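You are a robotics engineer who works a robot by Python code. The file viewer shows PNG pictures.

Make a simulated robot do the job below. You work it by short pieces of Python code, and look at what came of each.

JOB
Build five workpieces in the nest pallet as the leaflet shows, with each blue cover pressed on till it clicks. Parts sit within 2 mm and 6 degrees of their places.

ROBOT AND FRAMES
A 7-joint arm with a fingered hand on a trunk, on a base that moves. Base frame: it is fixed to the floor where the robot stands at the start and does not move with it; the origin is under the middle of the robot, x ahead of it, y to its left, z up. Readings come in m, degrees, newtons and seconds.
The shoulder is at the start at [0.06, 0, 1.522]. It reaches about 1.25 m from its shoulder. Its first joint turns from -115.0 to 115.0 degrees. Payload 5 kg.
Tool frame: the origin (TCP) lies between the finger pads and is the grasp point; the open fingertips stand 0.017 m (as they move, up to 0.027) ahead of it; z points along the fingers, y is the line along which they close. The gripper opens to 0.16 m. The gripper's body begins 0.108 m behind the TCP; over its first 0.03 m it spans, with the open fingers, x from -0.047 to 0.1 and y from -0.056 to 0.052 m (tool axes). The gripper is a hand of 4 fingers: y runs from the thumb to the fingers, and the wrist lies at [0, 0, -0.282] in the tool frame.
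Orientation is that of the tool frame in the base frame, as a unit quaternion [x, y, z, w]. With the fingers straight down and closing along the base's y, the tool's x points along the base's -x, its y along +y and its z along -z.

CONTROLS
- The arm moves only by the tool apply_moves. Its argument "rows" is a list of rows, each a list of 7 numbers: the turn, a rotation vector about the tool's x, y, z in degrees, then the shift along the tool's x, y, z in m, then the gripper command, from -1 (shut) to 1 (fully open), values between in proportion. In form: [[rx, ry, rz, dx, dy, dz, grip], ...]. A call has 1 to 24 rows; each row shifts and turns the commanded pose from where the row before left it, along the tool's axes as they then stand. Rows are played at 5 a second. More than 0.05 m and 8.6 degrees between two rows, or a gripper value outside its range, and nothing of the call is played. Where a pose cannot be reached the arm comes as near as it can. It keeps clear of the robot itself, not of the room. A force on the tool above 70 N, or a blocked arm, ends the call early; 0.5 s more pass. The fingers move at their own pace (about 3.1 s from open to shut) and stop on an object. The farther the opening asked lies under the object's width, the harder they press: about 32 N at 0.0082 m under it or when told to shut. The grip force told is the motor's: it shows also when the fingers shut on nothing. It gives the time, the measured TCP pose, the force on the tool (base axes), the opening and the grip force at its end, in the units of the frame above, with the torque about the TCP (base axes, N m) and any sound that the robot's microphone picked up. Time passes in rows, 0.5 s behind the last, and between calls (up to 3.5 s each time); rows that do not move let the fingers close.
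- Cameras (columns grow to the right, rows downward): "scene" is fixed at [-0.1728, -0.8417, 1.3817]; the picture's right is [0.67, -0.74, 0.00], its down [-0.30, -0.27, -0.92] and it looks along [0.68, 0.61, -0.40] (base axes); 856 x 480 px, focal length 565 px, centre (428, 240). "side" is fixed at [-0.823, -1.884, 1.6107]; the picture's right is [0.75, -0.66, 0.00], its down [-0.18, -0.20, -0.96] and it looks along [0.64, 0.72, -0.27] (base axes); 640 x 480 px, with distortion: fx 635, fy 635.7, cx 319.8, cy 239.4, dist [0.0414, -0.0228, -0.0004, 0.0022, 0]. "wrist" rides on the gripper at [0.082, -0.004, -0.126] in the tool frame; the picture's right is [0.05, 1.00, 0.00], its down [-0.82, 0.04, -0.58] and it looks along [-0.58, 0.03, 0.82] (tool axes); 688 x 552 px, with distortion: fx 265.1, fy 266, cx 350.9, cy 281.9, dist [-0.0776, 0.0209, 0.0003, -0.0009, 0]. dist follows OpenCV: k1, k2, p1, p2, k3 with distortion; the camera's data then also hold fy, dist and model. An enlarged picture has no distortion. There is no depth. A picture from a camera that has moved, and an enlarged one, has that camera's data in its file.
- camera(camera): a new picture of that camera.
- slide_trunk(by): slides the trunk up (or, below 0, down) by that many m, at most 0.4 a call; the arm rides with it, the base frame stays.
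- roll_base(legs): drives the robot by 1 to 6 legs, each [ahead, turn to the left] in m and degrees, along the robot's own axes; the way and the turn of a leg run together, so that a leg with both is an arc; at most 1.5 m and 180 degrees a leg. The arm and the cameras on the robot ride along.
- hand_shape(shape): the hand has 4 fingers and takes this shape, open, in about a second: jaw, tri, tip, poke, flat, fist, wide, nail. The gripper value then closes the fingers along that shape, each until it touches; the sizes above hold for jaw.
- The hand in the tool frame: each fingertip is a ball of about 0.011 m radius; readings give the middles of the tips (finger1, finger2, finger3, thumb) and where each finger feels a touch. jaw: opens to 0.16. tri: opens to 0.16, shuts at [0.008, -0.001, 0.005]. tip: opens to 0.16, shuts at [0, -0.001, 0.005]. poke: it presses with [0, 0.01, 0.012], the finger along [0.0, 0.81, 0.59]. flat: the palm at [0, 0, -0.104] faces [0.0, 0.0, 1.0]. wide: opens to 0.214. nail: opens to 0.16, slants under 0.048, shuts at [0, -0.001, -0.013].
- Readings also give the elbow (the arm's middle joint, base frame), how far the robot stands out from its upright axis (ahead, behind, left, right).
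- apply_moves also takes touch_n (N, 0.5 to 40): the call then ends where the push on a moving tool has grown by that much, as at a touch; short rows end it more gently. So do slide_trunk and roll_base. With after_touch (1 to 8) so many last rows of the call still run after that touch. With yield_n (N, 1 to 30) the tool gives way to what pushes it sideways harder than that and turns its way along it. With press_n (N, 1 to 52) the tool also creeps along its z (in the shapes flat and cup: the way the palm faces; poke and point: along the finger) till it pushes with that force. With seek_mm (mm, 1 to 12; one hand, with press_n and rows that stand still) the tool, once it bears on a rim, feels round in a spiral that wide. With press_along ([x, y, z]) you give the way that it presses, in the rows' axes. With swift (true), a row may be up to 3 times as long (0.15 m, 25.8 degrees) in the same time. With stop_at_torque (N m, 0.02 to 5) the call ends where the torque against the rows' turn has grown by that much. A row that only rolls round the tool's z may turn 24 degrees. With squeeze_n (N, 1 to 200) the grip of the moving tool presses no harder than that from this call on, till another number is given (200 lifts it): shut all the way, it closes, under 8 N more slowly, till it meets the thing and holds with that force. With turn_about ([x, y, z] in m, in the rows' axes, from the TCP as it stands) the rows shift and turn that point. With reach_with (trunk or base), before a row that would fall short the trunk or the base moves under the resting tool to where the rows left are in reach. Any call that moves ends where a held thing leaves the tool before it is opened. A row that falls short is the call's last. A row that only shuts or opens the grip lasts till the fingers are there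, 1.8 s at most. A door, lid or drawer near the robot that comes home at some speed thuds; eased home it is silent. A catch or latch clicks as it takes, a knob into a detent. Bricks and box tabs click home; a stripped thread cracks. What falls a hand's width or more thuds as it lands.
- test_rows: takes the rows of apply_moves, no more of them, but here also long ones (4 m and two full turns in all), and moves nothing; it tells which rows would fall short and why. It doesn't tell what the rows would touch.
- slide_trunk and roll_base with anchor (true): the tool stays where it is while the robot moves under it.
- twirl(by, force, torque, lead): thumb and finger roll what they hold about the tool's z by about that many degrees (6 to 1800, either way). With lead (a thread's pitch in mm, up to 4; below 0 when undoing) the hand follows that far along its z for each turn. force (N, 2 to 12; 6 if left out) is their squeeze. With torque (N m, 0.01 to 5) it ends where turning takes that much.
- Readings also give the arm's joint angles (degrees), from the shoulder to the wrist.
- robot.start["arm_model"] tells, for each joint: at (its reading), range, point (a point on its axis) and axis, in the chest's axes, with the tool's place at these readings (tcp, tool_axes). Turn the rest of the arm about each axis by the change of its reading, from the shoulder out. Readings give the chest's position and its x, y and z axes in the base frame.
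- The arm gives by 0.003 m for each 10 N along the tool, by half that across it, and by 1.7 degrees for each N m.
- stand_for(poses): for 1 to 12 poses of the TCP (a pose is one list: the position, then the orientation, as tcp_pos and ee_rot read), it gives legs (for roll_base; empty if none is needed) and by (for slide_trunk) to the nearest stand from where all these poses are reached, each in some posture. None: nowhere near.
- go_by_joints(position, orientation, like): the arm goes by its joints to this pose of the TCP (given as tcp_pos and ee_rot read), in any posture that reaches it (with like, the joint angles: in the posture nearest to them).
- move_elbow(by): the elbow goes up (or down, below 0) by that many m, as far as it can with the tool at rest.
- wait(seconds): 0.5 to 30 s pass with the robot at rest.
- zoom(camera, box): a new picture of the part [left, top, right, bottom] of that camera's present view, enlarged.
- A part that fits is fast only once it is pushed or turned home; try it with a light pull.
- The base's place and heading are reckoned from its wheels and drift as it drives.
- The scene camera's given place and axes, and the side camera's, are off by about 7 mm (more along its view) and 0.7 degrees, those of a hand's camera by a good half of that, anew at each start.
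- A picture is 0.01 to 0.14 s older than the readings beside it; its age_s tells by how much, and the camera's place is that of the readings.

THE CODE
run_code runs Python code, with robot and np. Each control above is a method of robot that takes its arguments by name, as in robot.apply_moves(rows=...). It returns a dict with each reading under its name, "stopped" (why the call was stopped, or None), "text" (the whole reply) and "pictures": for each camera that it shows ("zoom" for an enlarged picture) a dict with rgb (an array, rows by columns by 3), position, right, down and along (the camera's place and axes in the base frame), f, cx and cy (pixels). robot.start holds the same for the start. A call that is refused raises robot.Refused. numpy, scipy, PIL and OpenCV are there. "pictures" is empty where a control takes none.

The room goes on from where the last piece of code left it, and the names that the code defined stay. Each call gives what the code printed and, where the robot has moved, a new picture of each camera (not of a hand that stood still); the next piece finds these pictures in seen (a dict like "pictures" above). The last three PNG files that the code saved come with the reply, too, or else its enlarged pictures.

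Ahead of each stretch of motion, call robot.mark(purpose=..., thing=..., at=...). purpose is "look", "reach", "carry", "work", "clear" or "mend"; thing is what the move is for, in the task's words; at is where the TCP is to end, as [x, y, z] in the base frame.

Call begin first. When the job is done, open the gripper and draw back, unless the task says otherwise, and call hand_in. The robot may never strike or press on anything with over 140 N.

Request:
begin()

```text
The code runs in /workdir/runs/start0.
time: 0.0
tcp_pos: [0.289, -0.5035, 1.1118]
ee_rot: [0.0, 1.0, 0.0, 0.0]
wrist_force: [-0.1, -0.8, -0.1]
wrist_torque: [0.0, -0.01, 0.01]
opening: 0.1599
grip_force: 0.0
shape: jaw
fingertips: [[0.0304, 0.0904, 0.0078], [-0.0002, 0.0901, 0.0064], [-0.0306, 0.0894, 0.0071], [-0.0002, -0.0916, 0.0037]]
joint angles: [75.2, 47.9, 11.4, 118.3, -31.0, 16.6, -127.5]
elbow: [0.1712, -0.381, 1.8246]
trunk travel left (down, up): [-0.877, 0.113]
robot x, y, heading: [0.0008, -0.0016, -0.1]
stands out: [0.356, 0.31, 0.35, 0.611]
chest position: [0.0004, -0.0008, 1.5227]
chest axes: [[1.0, 0.0, 0.0], [0.0, 1.0, 0.0002], [0.0, -0.0002, 1.0]]
at 0 s; pictures: scene, wrist, side
```

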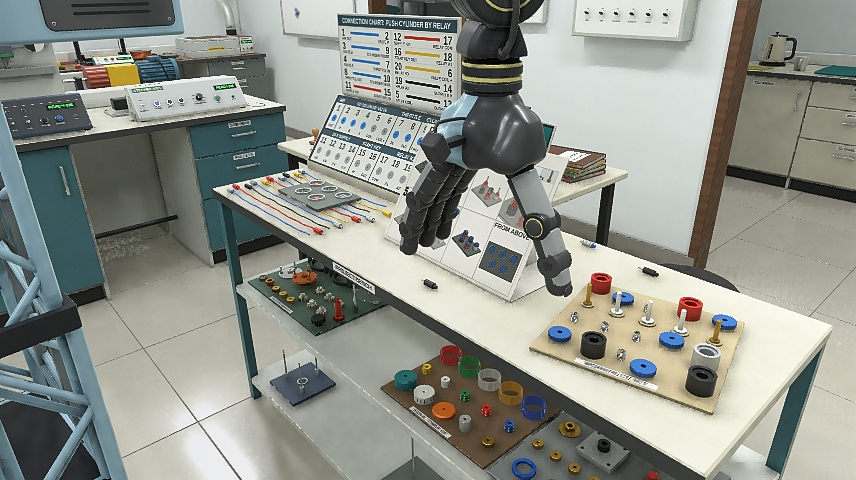

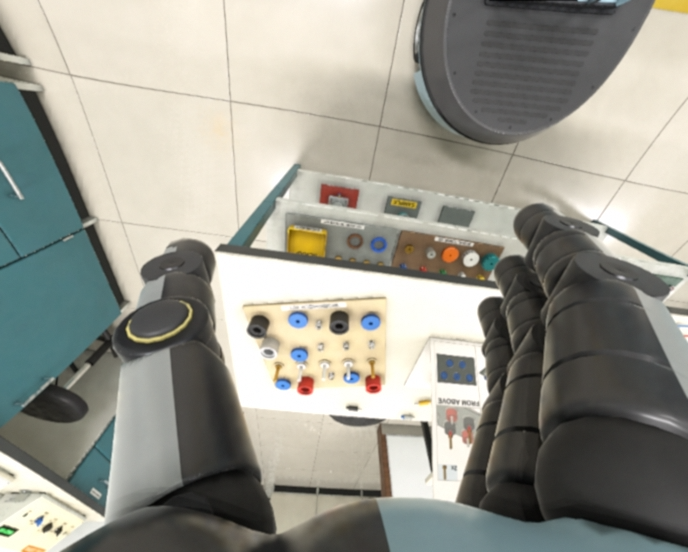

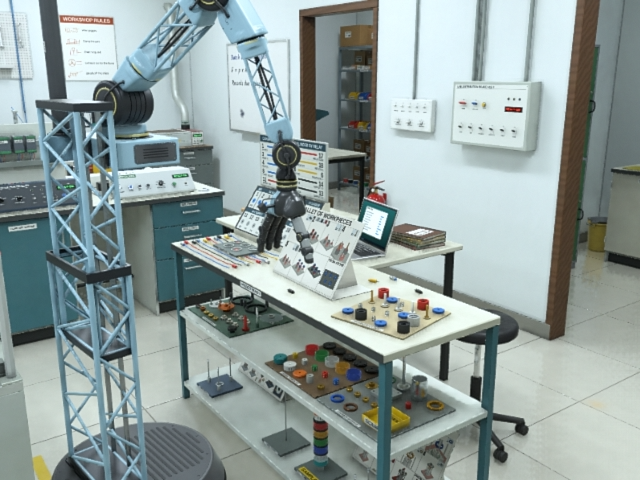

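```python
from PIL import Image
import cv2, json
print(robot.start.keys())
print(robot.start['arm_model'])
def save(p,name):
    Image.fromarray(p['rgb']).save(name)
def Z(cam,box,name):
    r=robot.zoom(camera=cam,box=box)
    p=r['pictures']['zoom']
    save(p,name)
    return p
z1=Z('scene',[380,140,580,310],'a.png')
z2=Z('scene',[520,255,760,425],'b.png')
z3=Z('side',[265,190,375,305],'c.png')
print({k:v for k,v in z1.items() if k!='rgb'}, z1['rgb'].shape)
```

```text
dict_keys(['stopped', 'text', 'time', 'tcp_pos', 'ee_rot', 'wrist_force', 'wrist_torque', 'opening', 'grip_force', 'shape', 'fingertips', 'joint angles', 'elbow', 'trunk travel left (down, up)', 'robot x, y, heading', 'stands out', 'chest position', 'chest axes', 'pictures', 'arm_model'])
{'at': [75.15, 47.94, 11.41, 118.33, -31.03, 16.57, -127.48], 'range': [[-112.0, 112.0], [-18.0, 155.0], [-147.0, 147.0], [2.0, 147.0], [-164.0, 164.0], [-115.0, 115.0], [-172.0, 172.0]], 'point': [[0.06, 0.0003, -0.0999], [0.06, 0.0003, 0.0001], [0.0884, -0.1072, 0.1004], [0.1704, -0.3832, 0.3031], [0.2184, -0.448, 0.1724], [0.2893, -0.5025, -0.128], [0.2893, -0.5025, -0.198]], 'axis': [[0.0, -0.0002, -1.0], [0.9666, 0.2562, 0.0], [0.1902, -0.7175, 0.67], [0.9136, 0.3793, 0.1468], [0.2262, -0.1738, -0.9585], [0.6086, 0.7935, -0.0002], [-0.0001, -0.0002, -1.0]], 'slides': [False, False, False, False, False, False, False], 'tcp': [0.2893, -0.5026, -0.4097], 'tool_axes': [[-1.0, 0.0, 0.0001], [0.0, 1.0, -0.0002], [-0.0001, -0.0002, -1.0]]}
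{'position': array([-0.1728, -0.8417,  1.3817]), 'right': array([ 0.6698, -0.7425,  0.    ]), 'down': array([-0.2992, -0.2699, -0.9152]), 'along': array([ 0.6796,  0.613 , -0.4029]), 'f': 1594.7, 'cx': 281.2, 'cy': 282.4, 'age_s': 0.105} (480, 856, 3)
at 0 s; pictures: a.png, b.png, c.png
```

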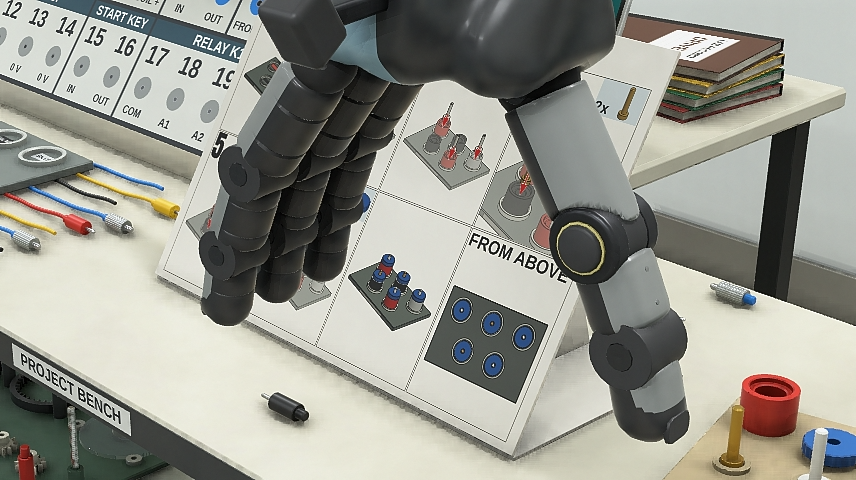

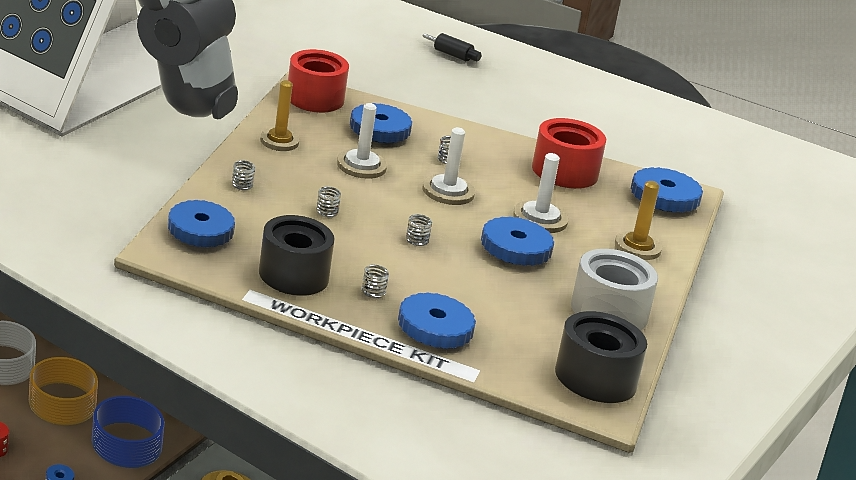

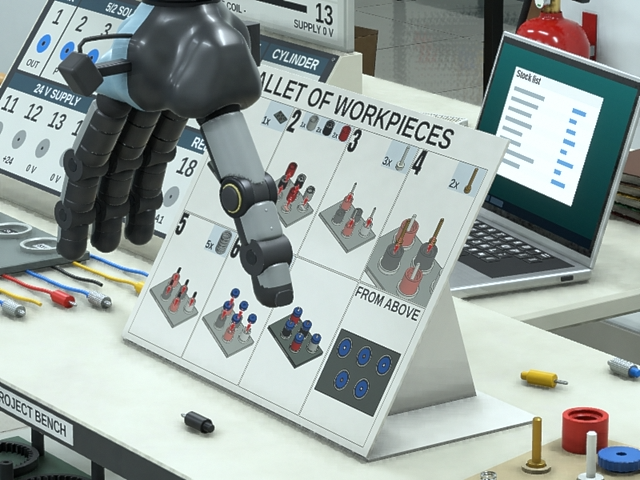

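```python
z1=Z('scene',[250,160,390,240],'a.png')
z2=Z('side',[305,205,360,250],'b.png')
z3=Z('side',[275,235,345,295],'c.png')
```

```text
at 0 s; pictures: a.png, b.png, c.png
```

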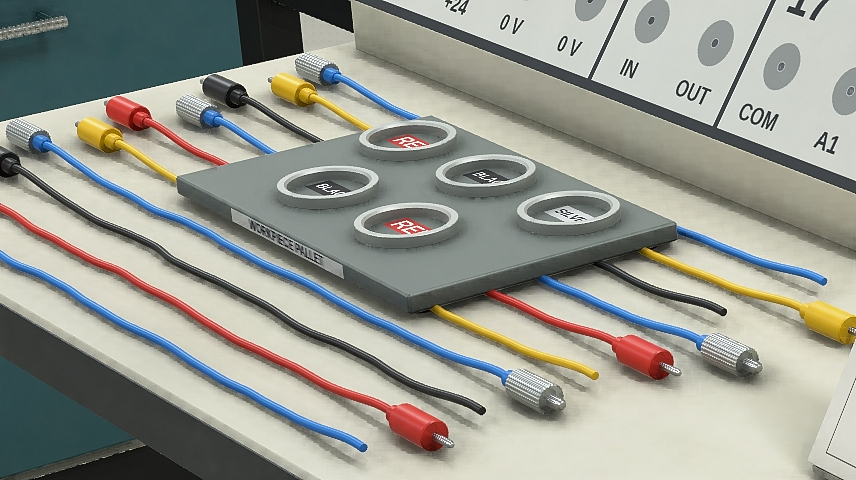

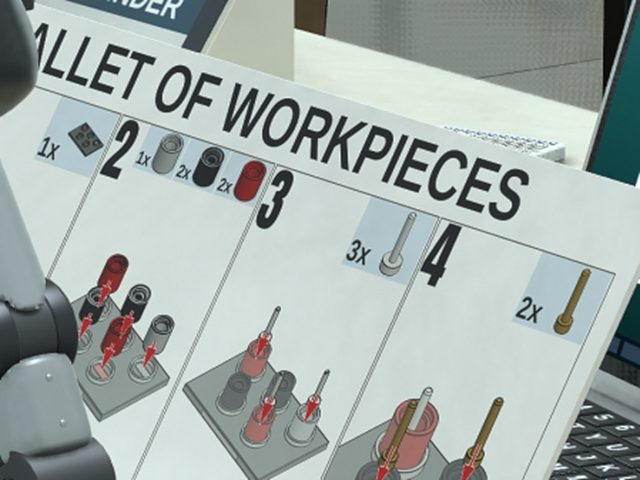

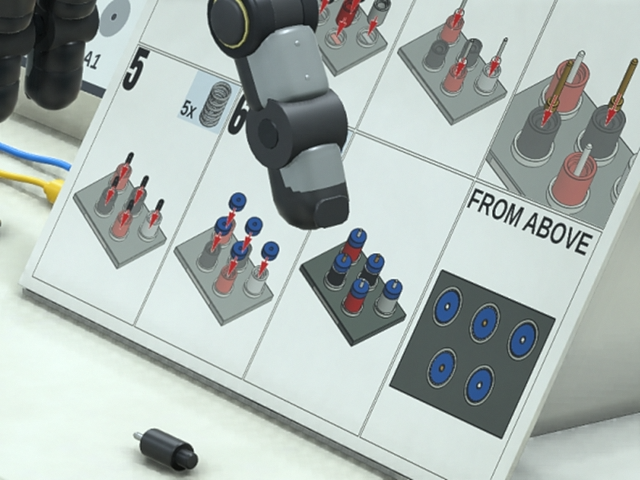

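```python
P={}
P['sc_kit']=Z('scene',[520,255,760,425],'sc_kit.png')
P['sd_kit']=Z('side',[325,265,455,355],'sd_kit.png')
P['sd_pal']=Z('side',[200,220,280,280],'sd_pal.png')
P['wr_kit']=Z('wrist',[230,280,400,410],'wr_kit.png')
P['sc_pal']=robot.zoom(camera='scene',box=[250,160,390,240])['pictures']['zoom']
for k,p in P.items(): print(k,{a:b for a,b in p.items() if a!='rgb'},p['rgb'].shape)
```

```text
sc_kit {'position': array([-0.1728, -0.8417,  1.3817]), 'right': array([ 0.6698, -0.7425,  0.    ]), 'down': array([-0.2992, -0.2699, -0.9152]), 'along': array([ 0.6796,  0.613 , -0.4029]), 'f': 1594.7, 'cx': -170.6, 'cy': -42.4, 'age_s': 0.105} (480, 856, 3)
sd_kit {'position': array([-0.823 , -1.884 ,  1.6107]), 'right': array([ 0.7487, -0.6629,  0.    ]), 'down': array([-0.1778, -0.2008, -0.9634]), 'along': array([ 0.6386,  0.7213, -0.2682]), 'f': 3134.9, 'cx': -25.4, 'cy': -107.6, 'age_s': 0.058} (480, 640, 3)
sd_pal {'position': array([-0.823 , -1.884 ,  1.6107]), 'right': array([ 0.7487, -0.6629,  0.    ]), 'down': array([-0.1778, -0.2008, -0.9634]), 'along': array([ 0.6386,  0.7213, -0.2682]), 'f': 5082.4, 'cx': 958.6, 'cy': 155.3, 'age_s': 0.058} (480, 640, 3)
wr_kit {'position': array([ 0.2074, -0.5059,  1.2378]), 'right': array([-5.190e-02,  9.987e-01,  9.000e-04]), 'down': array([0.8157, 0.042 , 0.577 ]), 'along': array([ 0.5761,  0.0307, -0.8168]), 'f': 1044.0, 'cx': 490.5, 'cy': 18.5, 'age_s': 0.049} (548, 688, 3)
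sc_pal {'position': array([-0.1728, -0.8417,  1.3817]), 'right': array([ 0.6698, -0.7425,  0.    ]), 'down': array([-0.2992, -0.2699, -0.9152]), 'along': array([ 0.6796,  0.613 , -0.4029]), 'f': 3388.8, 'cx': 1076.0, 'cy': 480.0, 'age_s': 0.105} (480, 856, 3)
at 0 s; pictures: sd_kit.png, sd_pal.png, wr_kit.png
```

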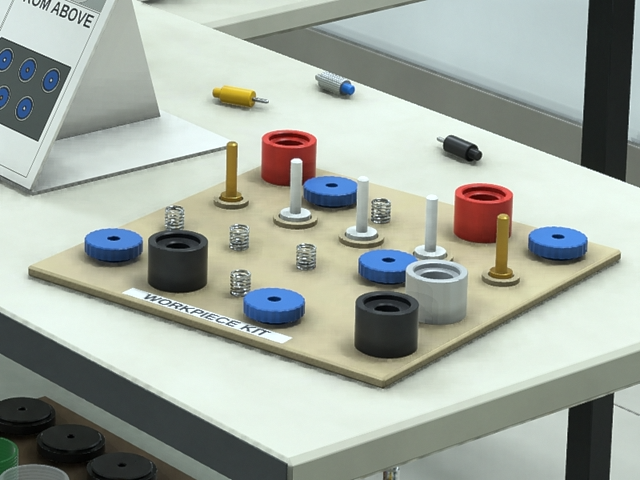

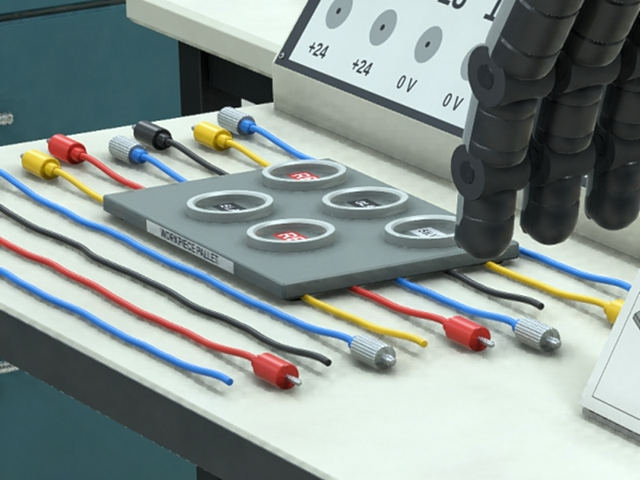

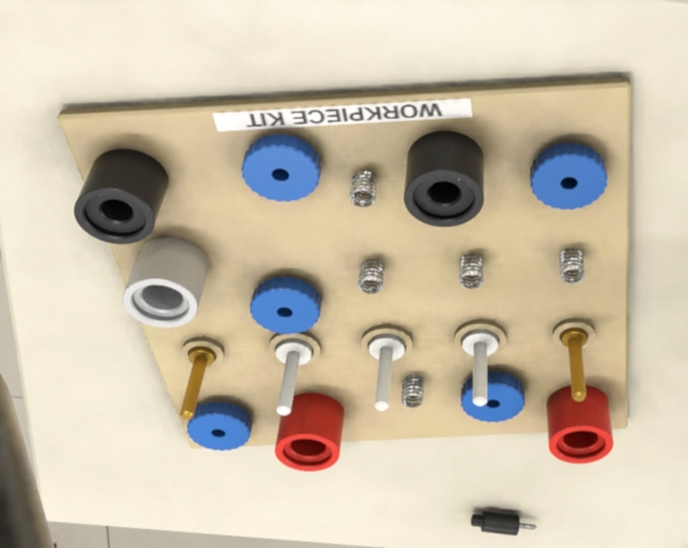

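```python
def ray(p,u,v):
    if 'dist' in p and p['dist'] is not None:
        K=np.array([[p['f'],0,p['cx']],[0,p.get('fy',p['f']),p['cy']],[0,0,1]])
        x,y=cv2.undistortPointsIter(np.array([[[u,v]]],float),K,np.array(p['dist'],float),None,None,(3,100,1e-9))[0,0]
    else:
        x=(u-p['cx'])/p['f']; y=(v-p['cy'])/p['f']
    d=np.array(p['along'])+x*np.array(p['right'])+y*np.array(p['down'])
    return np.array(p['position'],float),d/np.linalg.norm(d)
def tri(obs):
    A=np.zeros((3,3));b=np.zeros(3);R=[]
    for p,u,v in obs:
        o,d=ray(p,u,v);M=np.eye(3)-np.outer(d,d);A+=M;b+=M@o;R.append((o,M))
    X=np.linalg.solve(A,b)
    return X,[round(1000*np.linalg.norm(M@(X-o)),1) for o,M in R]
def onz(p,u,v,z):
    o,d=ray(p,u,v);return o+d*(z-o[2])/d[2]
def proj(p,X):
    d=np.asarray(X,float)-np.array(p['position']);x=d@np.array(p['right']);y=d@np.array(p['down']);z=d@np.array(p['along'])
    x=x/z;y=y/z
    if 'dist' in p and p['dist'] is not None:
        k1,k2,p1,p2,k3=p['dist'];r2=x*x+y*y;s=1+k1*r2+k2*r2*r2+k3*r2**3
        x,y=x*s+2*p1*x*y+p2*(r2+2*x*x),y*s+p1*(r2+2*y*y)+2*p2*x*y
    return np.stack([p['cx']+p['f']*x,p['cy']+p.get('fy',p['f'])*y],-1)
np.set_printoptions(precision=4,suppress=True,linewidth=150)
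pts={'NL':[(114,262),(28,270),(630,77)],'NR':[(632,447),(384,381),(59,114)],'FR':[(723,189),(622,251),(192,447)],
'cov1':[(202,217),(114,238),(569,183)],'cov2':[(438,313),(275,298),(280,174)],'cov3':[(518,234),(388,260),(285,312)],'cov4':[(381,117),(331,184),(493,404)],'cov5':[(667,183),(558,236),(218,432)],
'blk1':[(298,233),(178,241),(444,198)],'blk2':[(604,334),(386,303),(114,215)],'sil':[(618,268),(436,270),(161,303)],'red1':[(318,62),(289,138),(581,443)],'red2':[(571,134),(484,193),(308,451)],
'br1':[(285,82),(232,143),(579,397)],'w1':[(370,105),(296,160),(480,402)],'w2':[(458,130),(362,178),(381,406)],'w3':[(552,156),(432,196),(284,411)],'br2':[(652,184),(503,216),(186,416)]}
for k,v in pts.items():
    print(k,*tri([(P['sc_kit'],*v[0]),(P['sd_kit'],*v[1]),(P['wr_kit'],*v[2])]), *tri([(P['sc_kit'],*v[0]),(P['wr_kit'],*v[2])]))
pp={'redF':[(408,136),(305,170)],'blkF':[(485,172),(365,198)],'sil':[(568,208),(431,227)],'blkN':[(328,183),(229,202)],'redN':[(406,221),(290,231)],'cNR':[(409,297),(285,286)],'cNL':[(177,177),(104,196)]}
for k,v in pp.items():
    print(k,*tri([(P['sc_pal'],*v[0]),(P['sd_pal'],*v[1])]))
print(robot.start['pictures']['wrist'].keys())
```

```text
NL [ 0.5495 -0.4118  0.7969] [np.float64(18.6), np.float64(21.5), np.float64(2.9)] [ 0.5434 -0.4206  0.8179] [np.float64(7.0), np.float64(7.0)]
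NR [ 0.5726 -0.7118  0.812 ] [np.float64(15.1), np.float64(22.4), np.float64(7.3)] [ 0.5756 -0.7133  0.8242] [np.float64(3.7), np.float64(3.7)]
FR [ 0.8595 -0.6753  0.8166] [np.float64(16.7), np.float64(27.0), np.float64(10.6)] [ 0.8747 -0.6774  0.8233] [np.float64(3.3), np.float64(3.3)]
cov1 [ 0.605  -0.4403  0.8167] [np.float64(17.3), np.float64(23.7), np.float64(6.5)] [ 0.6078 -0.445   0.8295] [np.float64(5.3), np.float64(5.3)]
cov2 [ 0.5981 -0.5961  0.8242] [np.float64(15.9), np.float64(23.2), np.float64(7.3)] [ 0.6022 -0.5987  0.8356] [np.float64(4.2), np.float64(4.2)]
cov3 [ 0.7045 -0.6003  0.8263] [np.float64(16.0), np.float64(25.6), np.float64(9.7)] [ 0.7147 -0.6024  0.8346] [np.float64(3.3), np.float64(3.3)]
cov4 [ 0.7875 -0.474   0.8252] [np.float64(16.6), np.float64(27.0), np.float64(10.9)] [ 0.808  -0.4737  0.8281] [np.float64(3.2), np.float64(3.2)]
cov5 [ 0.8197 -0.6507  0.8301] [np.float64(15.9), np.float64(26.4), np.float64(10.8)] [ 0.8342 -0.6527  0.8368] [np.float64(2.7), np.float64(2.7)]
blk1 [ 0.5978 -0.508   0.838 ] [np.float64(16.8), np.float64(24.0), np.float64(7.2)] [ 0.6011 -0.5116  0.8505] [np.float64(4.6), np.float64(4.6)]
blk2 [ 0.6098 -0.6794  0.8453] [np.float64(15.2), np.float64(23.8), np.float64(8.6)] [ 0.6147 -0.6812  0.8564] [np.float64(3.3), np.float64(3.3)]
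sil [ 0.6763 -0.6642  0.8461] [np.float64(15.5), np.float64(24.8), np.float64(9.3)] [ 0.6851 -0.6663  0.8549] [np.float64(3.2), np.float64(3.2)]
red1 [ 0.8026 -0.4175  0.8417] [np.float64(17.1), np.float64(27.1), np.float64(10.5)] [ 0.825  -0.4155  0.844 ] [np.float64(3.7), np.float64(3.7)]
red2 [ 0.8132 -0.5904  0.8457] [np.float64(15.8), np.float64(26.3), np.float64(10.9)] [ 0.8305 -0.5917  0.8508] [np.float64(2.7), np.float64(2.7)]
br1 [ 0.7343 -0.4259  0.856 ] [np.float64(16.7), np.float64(26.8), np.float64(10.5)] [ 0.7511 -0.4256  0.861 ] [np.float64(3.5), np.float64(3.5)]
w1 [ 0.7379 -0.4843  0.8587] [np.float64(16.7), np.float64(26.9), np.float64(10.6)] [ 0.7564 -0.4844  0.8627] [np.float64(3.4), np.float64(3.4)]
w2 [ 0.7416 -0.542   0.8607] [np.float64(16.1), np.float64(26.6), np.float64(10.8)] [ 0.7581 -0.543   0.8659] [np.float64(2.9), np.float64(2.9)]
w3 [ 0.7479 -0.5987  0.8618] [np.float64(15.6), np.float64(25.9), np.float64(10.7)] [ 0.7631 -0.6003  0.8675] [np.float64(2.6), np.float64(2.6)]
br2 [ 0.7527 -0.6557  0.8632] [np.float64(15.2), np.float64(26.1), np.float64(11.2)] [ 0.7667 -0.6578  0.8699] [np.float64(2.2), np.float64(2.2)]
redF [0.9114 0.664  0.7714] [np.float64(26.8), np.float64(26.8)]
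blkF [0.8728 0.545  0.7863] [np.float64(26.4), np.float64(26.4)]
sil [0.8571 0.457  0.7907] [np.float64(26.0), np.float64(26.0)]
blkN [0.9342 0.7821 0.7158] [np.float64(25.4), np.float64(25.4)]
redN [0.8714 0.6205 0.7453] [np.float64(25.3), np.float64(25.3)]
cNR [0.8412 0.5824 0.7219] [np.float64(23.7), np.float64(23.7)]
cNL [1.1272 1.2474 0.5746] [np.float64(21.5), np.float64(21.5)]
dict_keys(['position', 'right', 'down', 'along', 'f', 'cx', 'cy', 'fy', 'dist', 'model', 'age_s', 'rgb'])
at 0 s; pictures: none, as the robot has not moved
```

```python
S0=robot.start['pictures']
for k,v in pp.items():
    print(k,onz(P['sc_pal'],*v[0],0.84),onz(P['sd_pal'],*v[1],0.81))
for n,uv in {'tblNL':(213,189),'tblNR':(709,476),'tblFR':(832,326),'leafNL':(385,239),'leafNR':(511,301),'leafBack':(560,280),'panelL':(308,164),'panelR':(400,199)}.items():
    print(n,onz(S0['scene'],*uv,0.82))
print(onz(S0['wrist'],216,250,0.81),onz(S0['wrist'],480,287,0.81))
print('leaf top R',tri([(S0['scene'],540,152),(S0['side'],364,222)]))
z1=Z('scene',[270,0,470,215],'a.png')
z2=Z('side',[150,120,520,480],'b.png')
z3=Z('wrist',[400,310,520,510],'c.png')
```

```text
redF [0.8371 0.5331 0.84  ] [0.7779 0.4974 0.81  ]
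blkF [0.8268 0.4579 0.84  ] [0.7699 0.4258 0.81  ]
sil [0.8191 0.3849 0.84  ] [0.7636 0.353  0.81  ]
blkN [0.7639 0.5022 0.84  ] [0.7073 0.4703 0.81  ]
redN [0.7546 0.428  0.84  ] [0.7001 0.3987 0.81  ]
cNR [0.6914 0.344  0.84  ] [0.6386 0.3133 0.81  ]
cNL [0.7191 0.5656 0.84  ] [0.6607 0.528  0.81  ]
tblNL [0.6193 0.7719 0.82  ]
tblNR [ 0.4622 -0.7481  0.82  ]
tblFR [ 0.9803 -0.7994  0.82  ]
leafNL [0.7078 0.0962 0.82  ]
leafNR [ 0.662  -0.3102  0.82  ]
leafBack [ 0.8059 -0.3369  0.82  ]
panelL [0.9868 0.7788 0.82  ]
panelR [0.9426 0.2758 0.82  ]
[ 0.4498 -0.7432  0.81  ] [ 0.5083 -0.2257  0.81  ]
leaf top R (array([ 0.8822, -0.2175,  1.04  ]), [np.float64(21.2), np.float64(21.2)])
at 0 s; pictures: a.png, b.png, c.png
```

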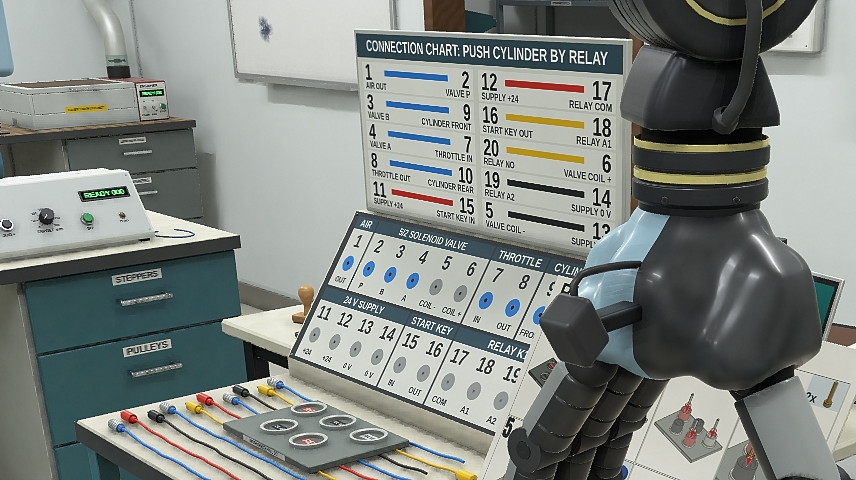

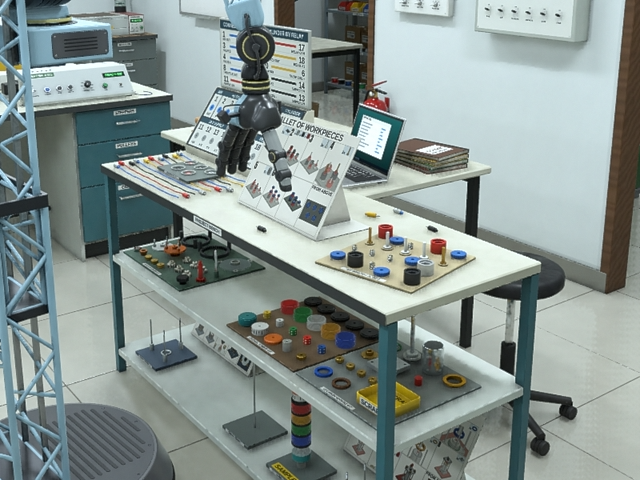

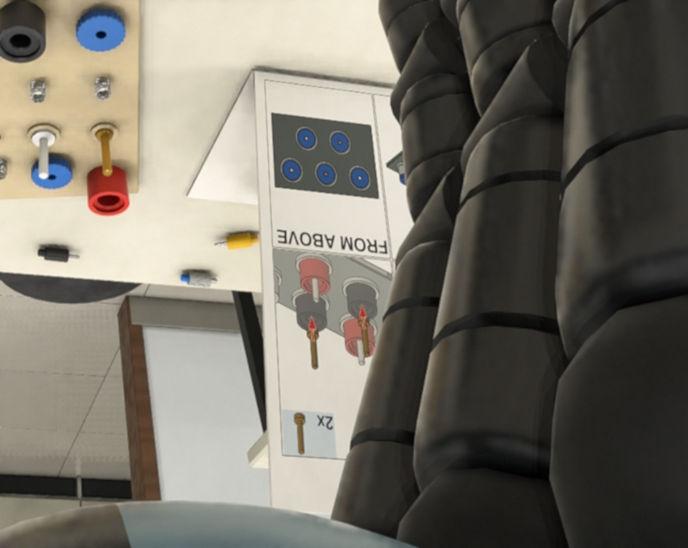

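```python
from scipy.spatial.transform import Rotation as Rot
def Rdown(az):
    a=np.radians(az);x=np.array([np.cos(a),np.sin(a),0]);z=np.array([0,0,-1.]);y=np.cross(z,x)
    return Rot.from_matrix(np.c_[x,y,z])
poses=[list(p)+list(Rdown(a).as_quat()) for p,a in [((0.835,-0.655,0.83),150),((0.825,-0.415,0.84),20),((0.60,-0.44,0.83),180),((0.83,0.53,0.85),180),((0.75,0.43,0.85),180),((0.83,0.53,0.95),180),((0.835,-0.655,0.95),150)]]
r=robot.stand_for(poses=[[float(x) for x in p] for p in poses]);print(r['text'])
z1=Z('scene',[390,90,590,310],'a.png')
z2=Z('side',[245,165,365,285],'b.png')
```

```text
legs: [[0.15, 0.0]]
by: -0.3
at 0 s; pictures: scene, wrist, side, a.png, b.png
```

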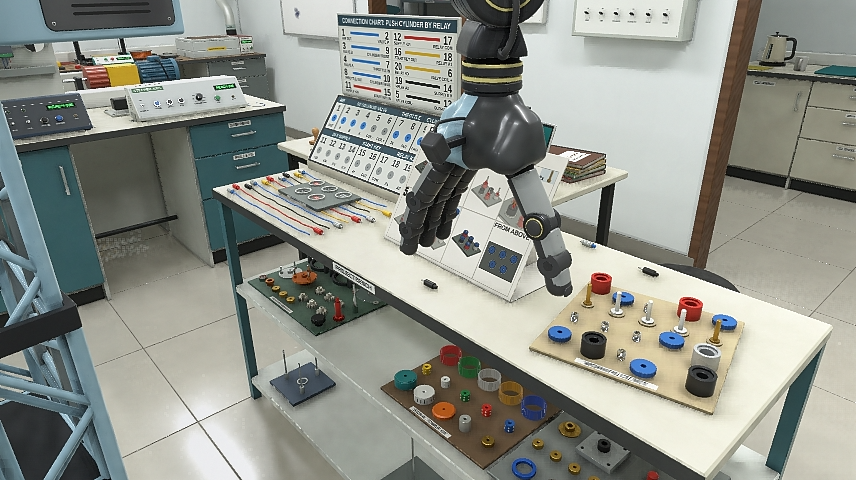

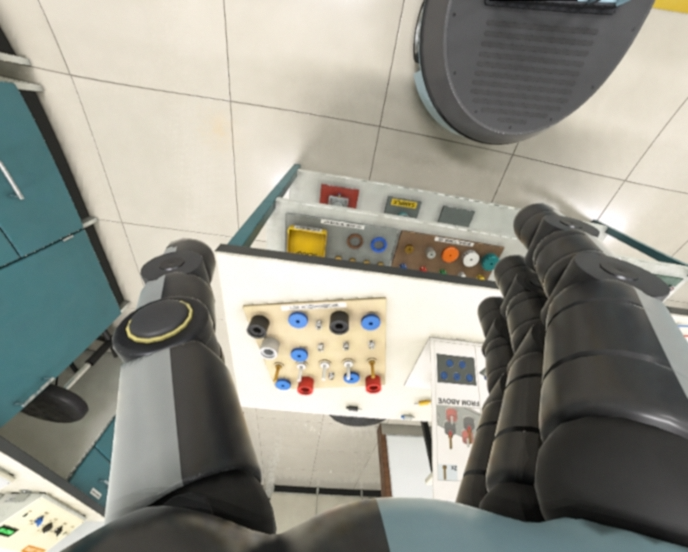

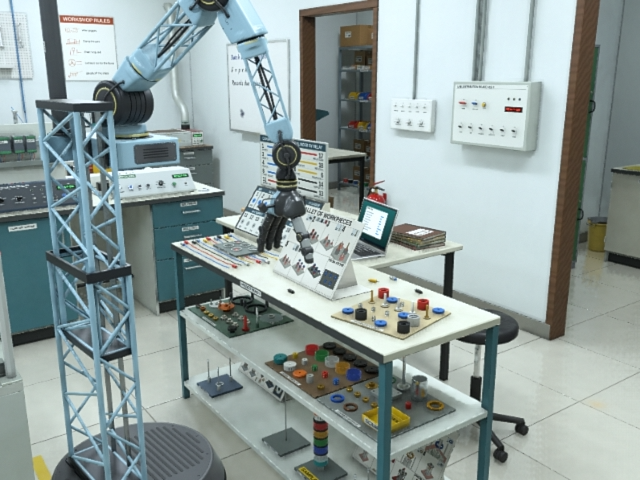

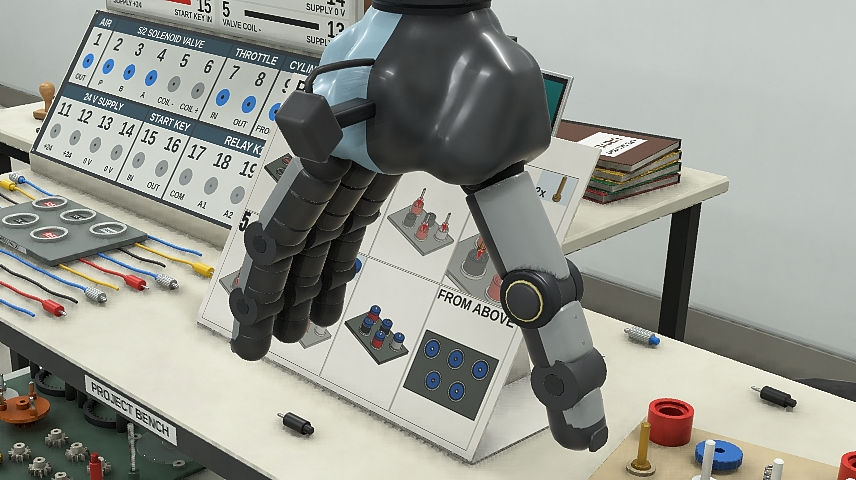

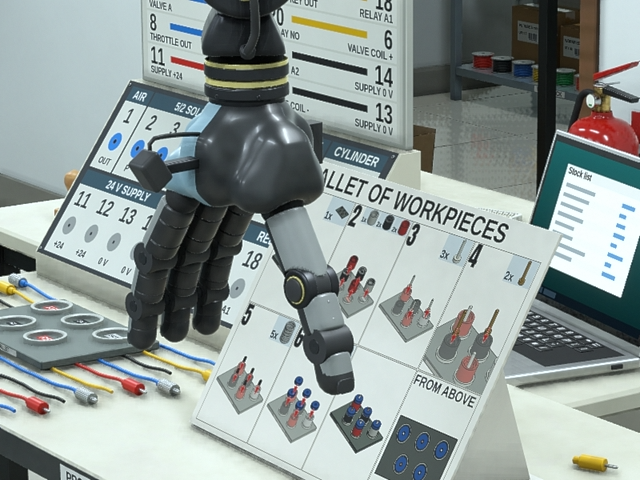

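```python
ST={k:robot.start[k] for k in robot.start if k not in('pictures','text')}
P['sc_hand0']=z1;P['sd_hand0']=z2
P['wr_tips0']=Z('wrist',[120,150,620,400],'a.png')
P['wr_shelf0']=Z('wrist',[200,100,520,300],'b.png')
print(onz(S0['wrist'],298,165,0.2),onz(S0['wrist'],500,197,0.2),onz(S0['wrist'],278,197,0.5),onz(S0['wrist'],500,232,0.5),onz(S0['wrist'],490,143,0.15))
print(onz(S0['scene'],251,377,0.2),onz(S0['scene'],352,478,0.2),onz(S0['scene'],236,288,0.5),onz(S0['scene'],470,478,0.5))
print(tri([(S0['scene'],251,378),(S0['side'],183,382)]),tri([(S0['scene'],236,288),(S0['side'],180,313)]),tri([(S0['scene'],213,189),(S0['side'],172,243)]))
```

```text
[ 0.4214 -0.69    0.2   ] [0.4929 0.11   0.2   ] [ 0.4475 -0.6978  0.5   ] [ 0.5166 -0.0284  0.5   ] [0.3073 0.0276 0.15  ]
[0.5782 0.6337 0.2   ] [0.5216 0.0562 0.2   ] [0.6095 0.7036 0.5   ] [ 0.5018 -0.3452  0.5   ]
(array([ 0.7732,  1.0608, -0.1369]), [np.float64(19.5), np.float64(19.5)]) (array([0.8677, 1.239 , 0.2006]), [np.float64(11.8), np.float64(11.8)]) (array([1.1203, 1.7873, 0.464 ]), [np.float64(3.1), np.float64(3.1)])
at 0 s; pictures: a.png, b.png
```

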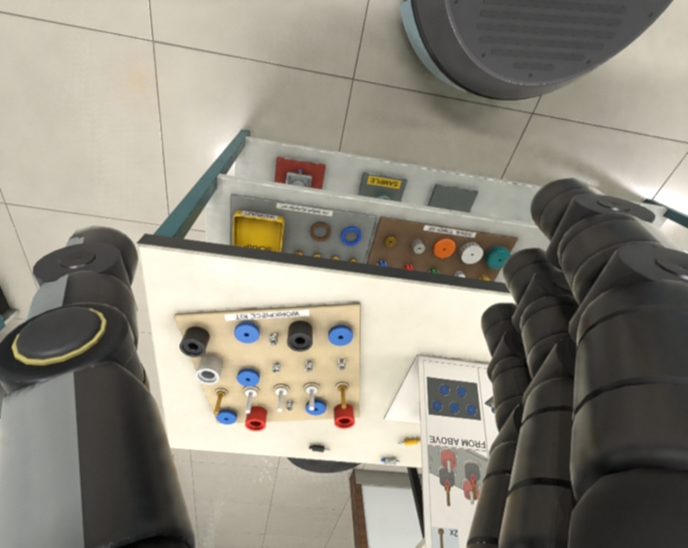

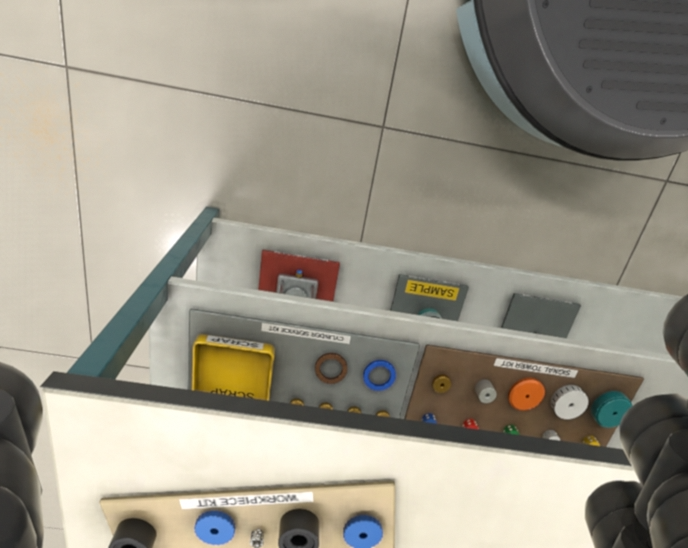

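```python
LOG=[]
def upd(r,show=True):
    global ST
    for k in r:
        if k not in('pictures','text'): ST[k]=r[k]
    if show:
        print({k:r.get(k) for k in ['stopped','time','tcp_pos','ee_rot','wrist_force','wrist_torque','opening','grip_force']})
    return r
def snap(name,cam,box=None,file=None):
    if box is None: p=robot.camera(camera=cam)['pictures'][cam]
    else: p=robot.zoom(camera=cam,box=[float(b) for b in box])['pictures']['zoom']
    p['cam']=cam;p['tcp']=np.array(ST['tcp_pos']);p['rot']=np.array(ST['ee_rot']);p['base']=list(ST['robot x, y, heading']);p['tips']=np.array(ST['fingertips'])
    P[name]=p
    if file: save(p,file)
    return p
for k,p in P.items():
    p['cam']={'sc':'scene','sd':'side','wr':'wrist'}[k[:2]];p['tcp']=np.array(ST['tcp_pos']);p['rot']=np.array(ST['ee_rot']);p['base']=list(ST['robot x, y, heading']);p['tips']=np.array(ST['fingertips'])
robot.mark(purpose='reach',thing='first workpiece body',at=[0.425,-0.505,1.11])
r=upd(robot.roll_base(legs=[[0.135,0]]));print(r['text'])
r=upd(robot.slide_trunk(by=-0.3,anchor=True));print(r['text'])
r=upd(robot.hand_shape(shape='tip'));print(r['text'])
```

```text
{'stopped': None, 'time': 1.8, 'tcp_pos': [0.4197, -0.5033, 1.1129], 'ee_rot': [0.0, 1.0, 0.0, 0.0], 'wrist_force': [-0.6, 0.4, 0.8], 'wrist_torque': [0.0, -0.01, -0.03], 'opening': 0.1599, 'grip_force': 0.0}
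time: 1.8
tcp_pos: [0.4197, -0.5033, 1.1129]
ee_rot: [0.0, 1.0, 0.0, 0.0]
wrist_force: [-0.6, 0.4, 0.8]
wrist_torque: [0.0, -0.01, -0.03]
opening: 0.1599
grip_force: 0.0
shape: jaw
fingertips: [[0.0304, 0.0904, 0.0078], [-0.0002, 0.0901, 0.0064], [-0.0306, 0.0894, 0.0071], [-0.0002, -0.0916, 0.0037]]
joint angles: [75.2, 47.9, 11.4, 118.3, -31.0, 16.6, -127.5]
elbow: [0.3013, -0.384, 1.826]
trunk travel left (down, up): [-0.877, 0.113]
robot x, y, heading: [0.1308, -0.0007, 0.0]
stands out: [0.355, 0.31, 0.35, 0.611]
chest position: [0.1313, -0.0016, 1.5213]
chest axes: [[1.0, 0.0009, 0.0003], [-0.0009, 1.0, 0.0002], [-0.0003, -0.0002, 1.0]]
{'stopped': None, 'time': 6.8, 'tcp_pos': [0.4197, -0.5034, 1.113], 'ee_rot': [-0.001, 1.0, 0.0, 0.0], 'wrist_force': [0.6, -0.5, 0.1], 'wrist_torque': [-0.05, 0.0, 0.0], 'opening': 0.1599, 'grip_force': 0.1}
time: 6.8
tcp_pos: [0.4197, -0.5034, 1.113]
ee_rot: [-0.001, 1.0, 0.0, 0.0]
wrist_force: [0.6, -0.5, 0.1]
wrist_torque: [-0.05, 0.0, 0.0]
opening: 0.1599
grip_force: 0.1
shape: jaw
fingertips: [[0.0302, 0.0899, 0.0063], [0.0003, 0.0902, 0.0064], [-0.0299, 0.0902, 0.0065], [-0.0002, -0.0916, 0.0037]]
joint angles: [91.3, 20.0, 30.4, 116.7, -13.8, 46.7, -142.9]
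elbow: [0.2075, -0.2079, 1.6801]
trunk travel left (down, up): [-0.577, 0.413]
robot x, y, heading: [0.1306, -0.0007, 0.0]
stands out: [0.356, 0.31, 0.35, 0.611]
chest position: [0.1318, -0.001, 1.2244]
chest axes: [[1.0, 0.0008, 0.0], [-0.0008, 1.0, 0.0003], [0.0, -0.0003, 1.0]]
{'stopped': None, 'time': 7.7, 'tcp_pos': [0.4196, -0.5032, 1.1129], 'ee_rot': [0.0, 1.0, 0.0, 0.0], 'wrist_force': [-0.9, -0.6, -0.3], 'wrist_torque': [0.01, -0.02, -0.01], 'opening': 0.1599, 'grip_force': 0.1}
time: 7.7
tcp_pos: [0.4196, -0.5032, 1.1129]
ee_rot: [0.0, 1.0, 0.0, 0.0]
wrist_force: [-0.9, -0.6, -0.3]
wrist_torque: [0.01, -0.02, -0.01]
opening: 0.1599
grip_force: 0.1
shape: tip
fingertips: [[0.0302, 0.1232, -0.0124], [0.0003, 0.0902, 0.0064], [-0.0304, 0.1228, -0.0124], [0.0001, -0.0929, 0.0039]]
joint angles: [91.2, 20.1, 30.4, 116.7, -13.8, 46.7, -142.9]
elbow: [0.2075, -0.2079, 1.6801]
trunk travel left (down, up): [-0.577, 0.413]
robot x, y, heading: [0.1306, -0.0007, 0.0]
stands out: [0.356, 0.31, 0.35, 0.611]
chest position: [0.1318, -0.0008, 1.2244]
chest axes: [[1.0, 0.0008, 0.0], [-0.0008, 1.0, 0.0001], [0.0, -0.0001, 1.0]]
at 8 s; pictures: scene, wrist, side
```

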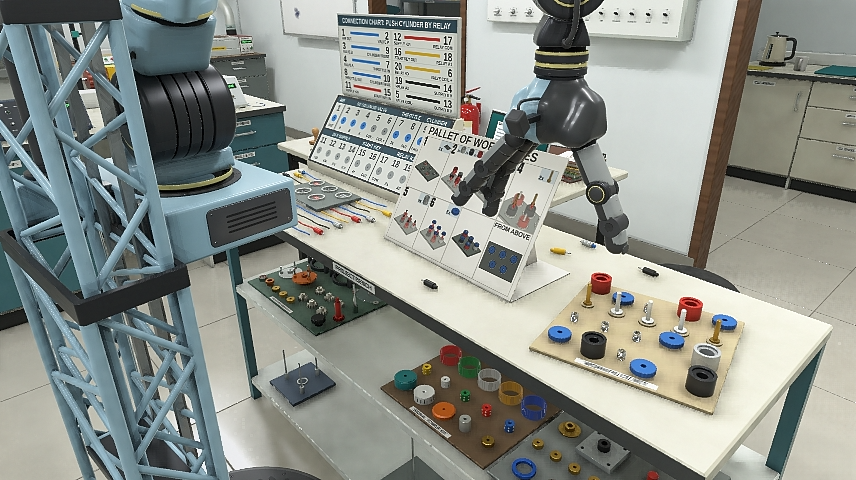

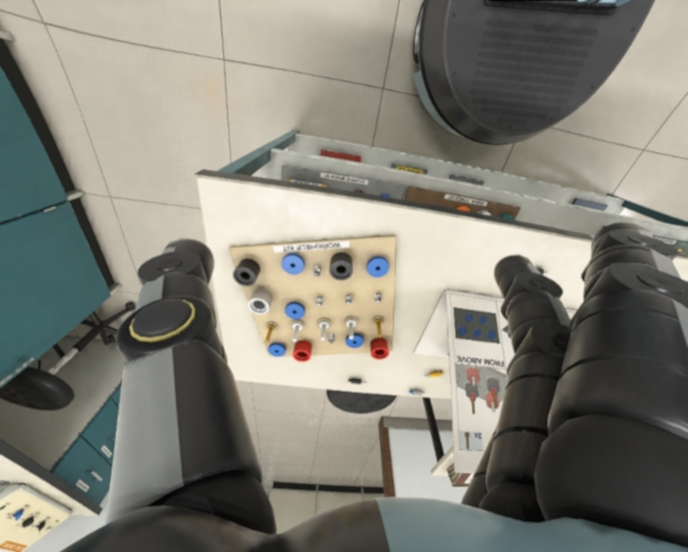

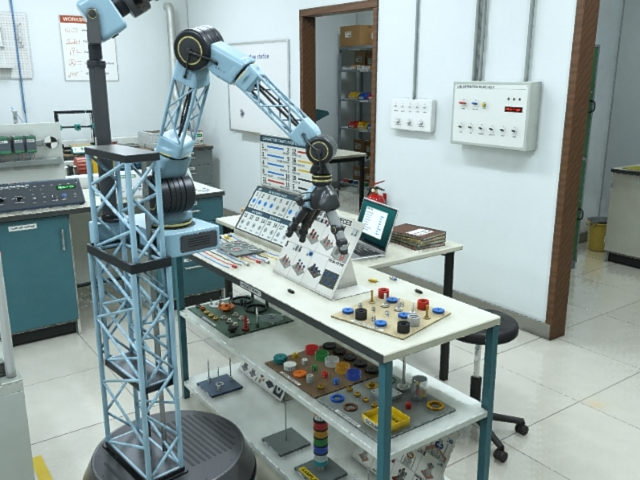

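```python
snap('wr_kit1','wrist',[222,225,402,370],'a.png')
snap('l1','side',[272,205,362,300],'b.png')
snap('l2','scene',[380,185,545,305],'c.png')
```

```text
at 8 s; pictures: a.png, b.png, c.png
```

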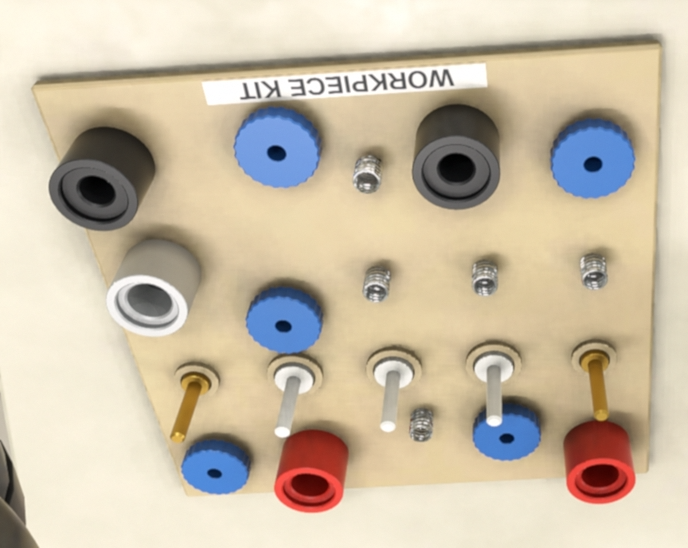

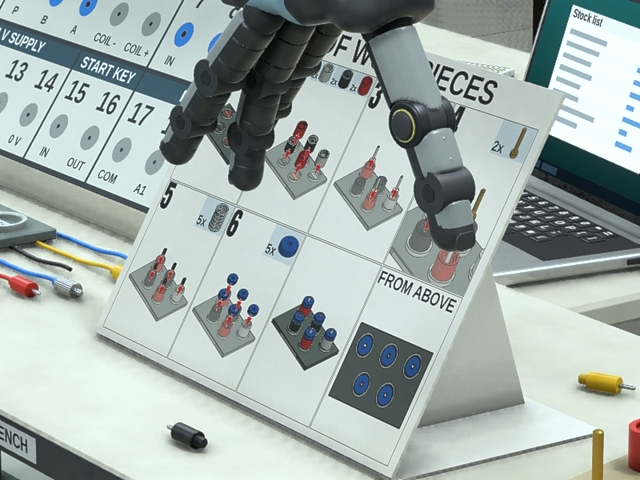

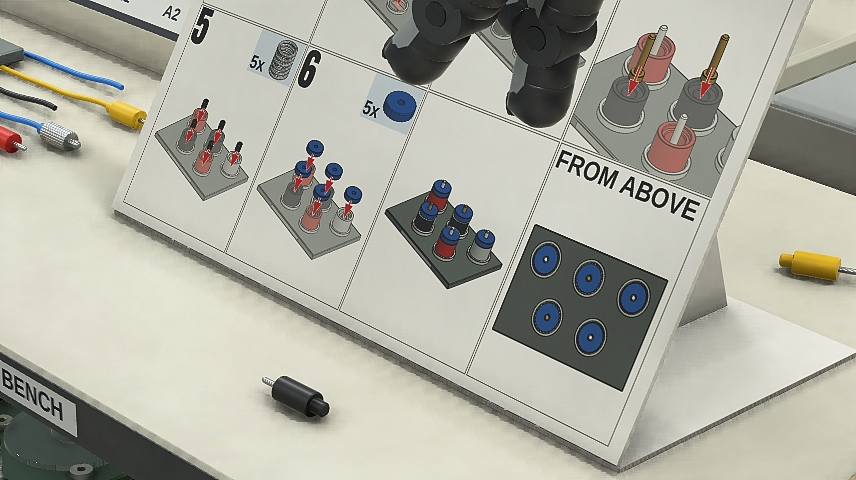

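```python
snap('sc_a','scene',[540,265,660,335],'a.png')
snap('sc_b','scene',[540,315,670,390],'b.png')
snap('sc_c','scene',[640,290,760,400],'c.png')
```

```text
at 8 s; pictures: a.png, b.png, c.png
```

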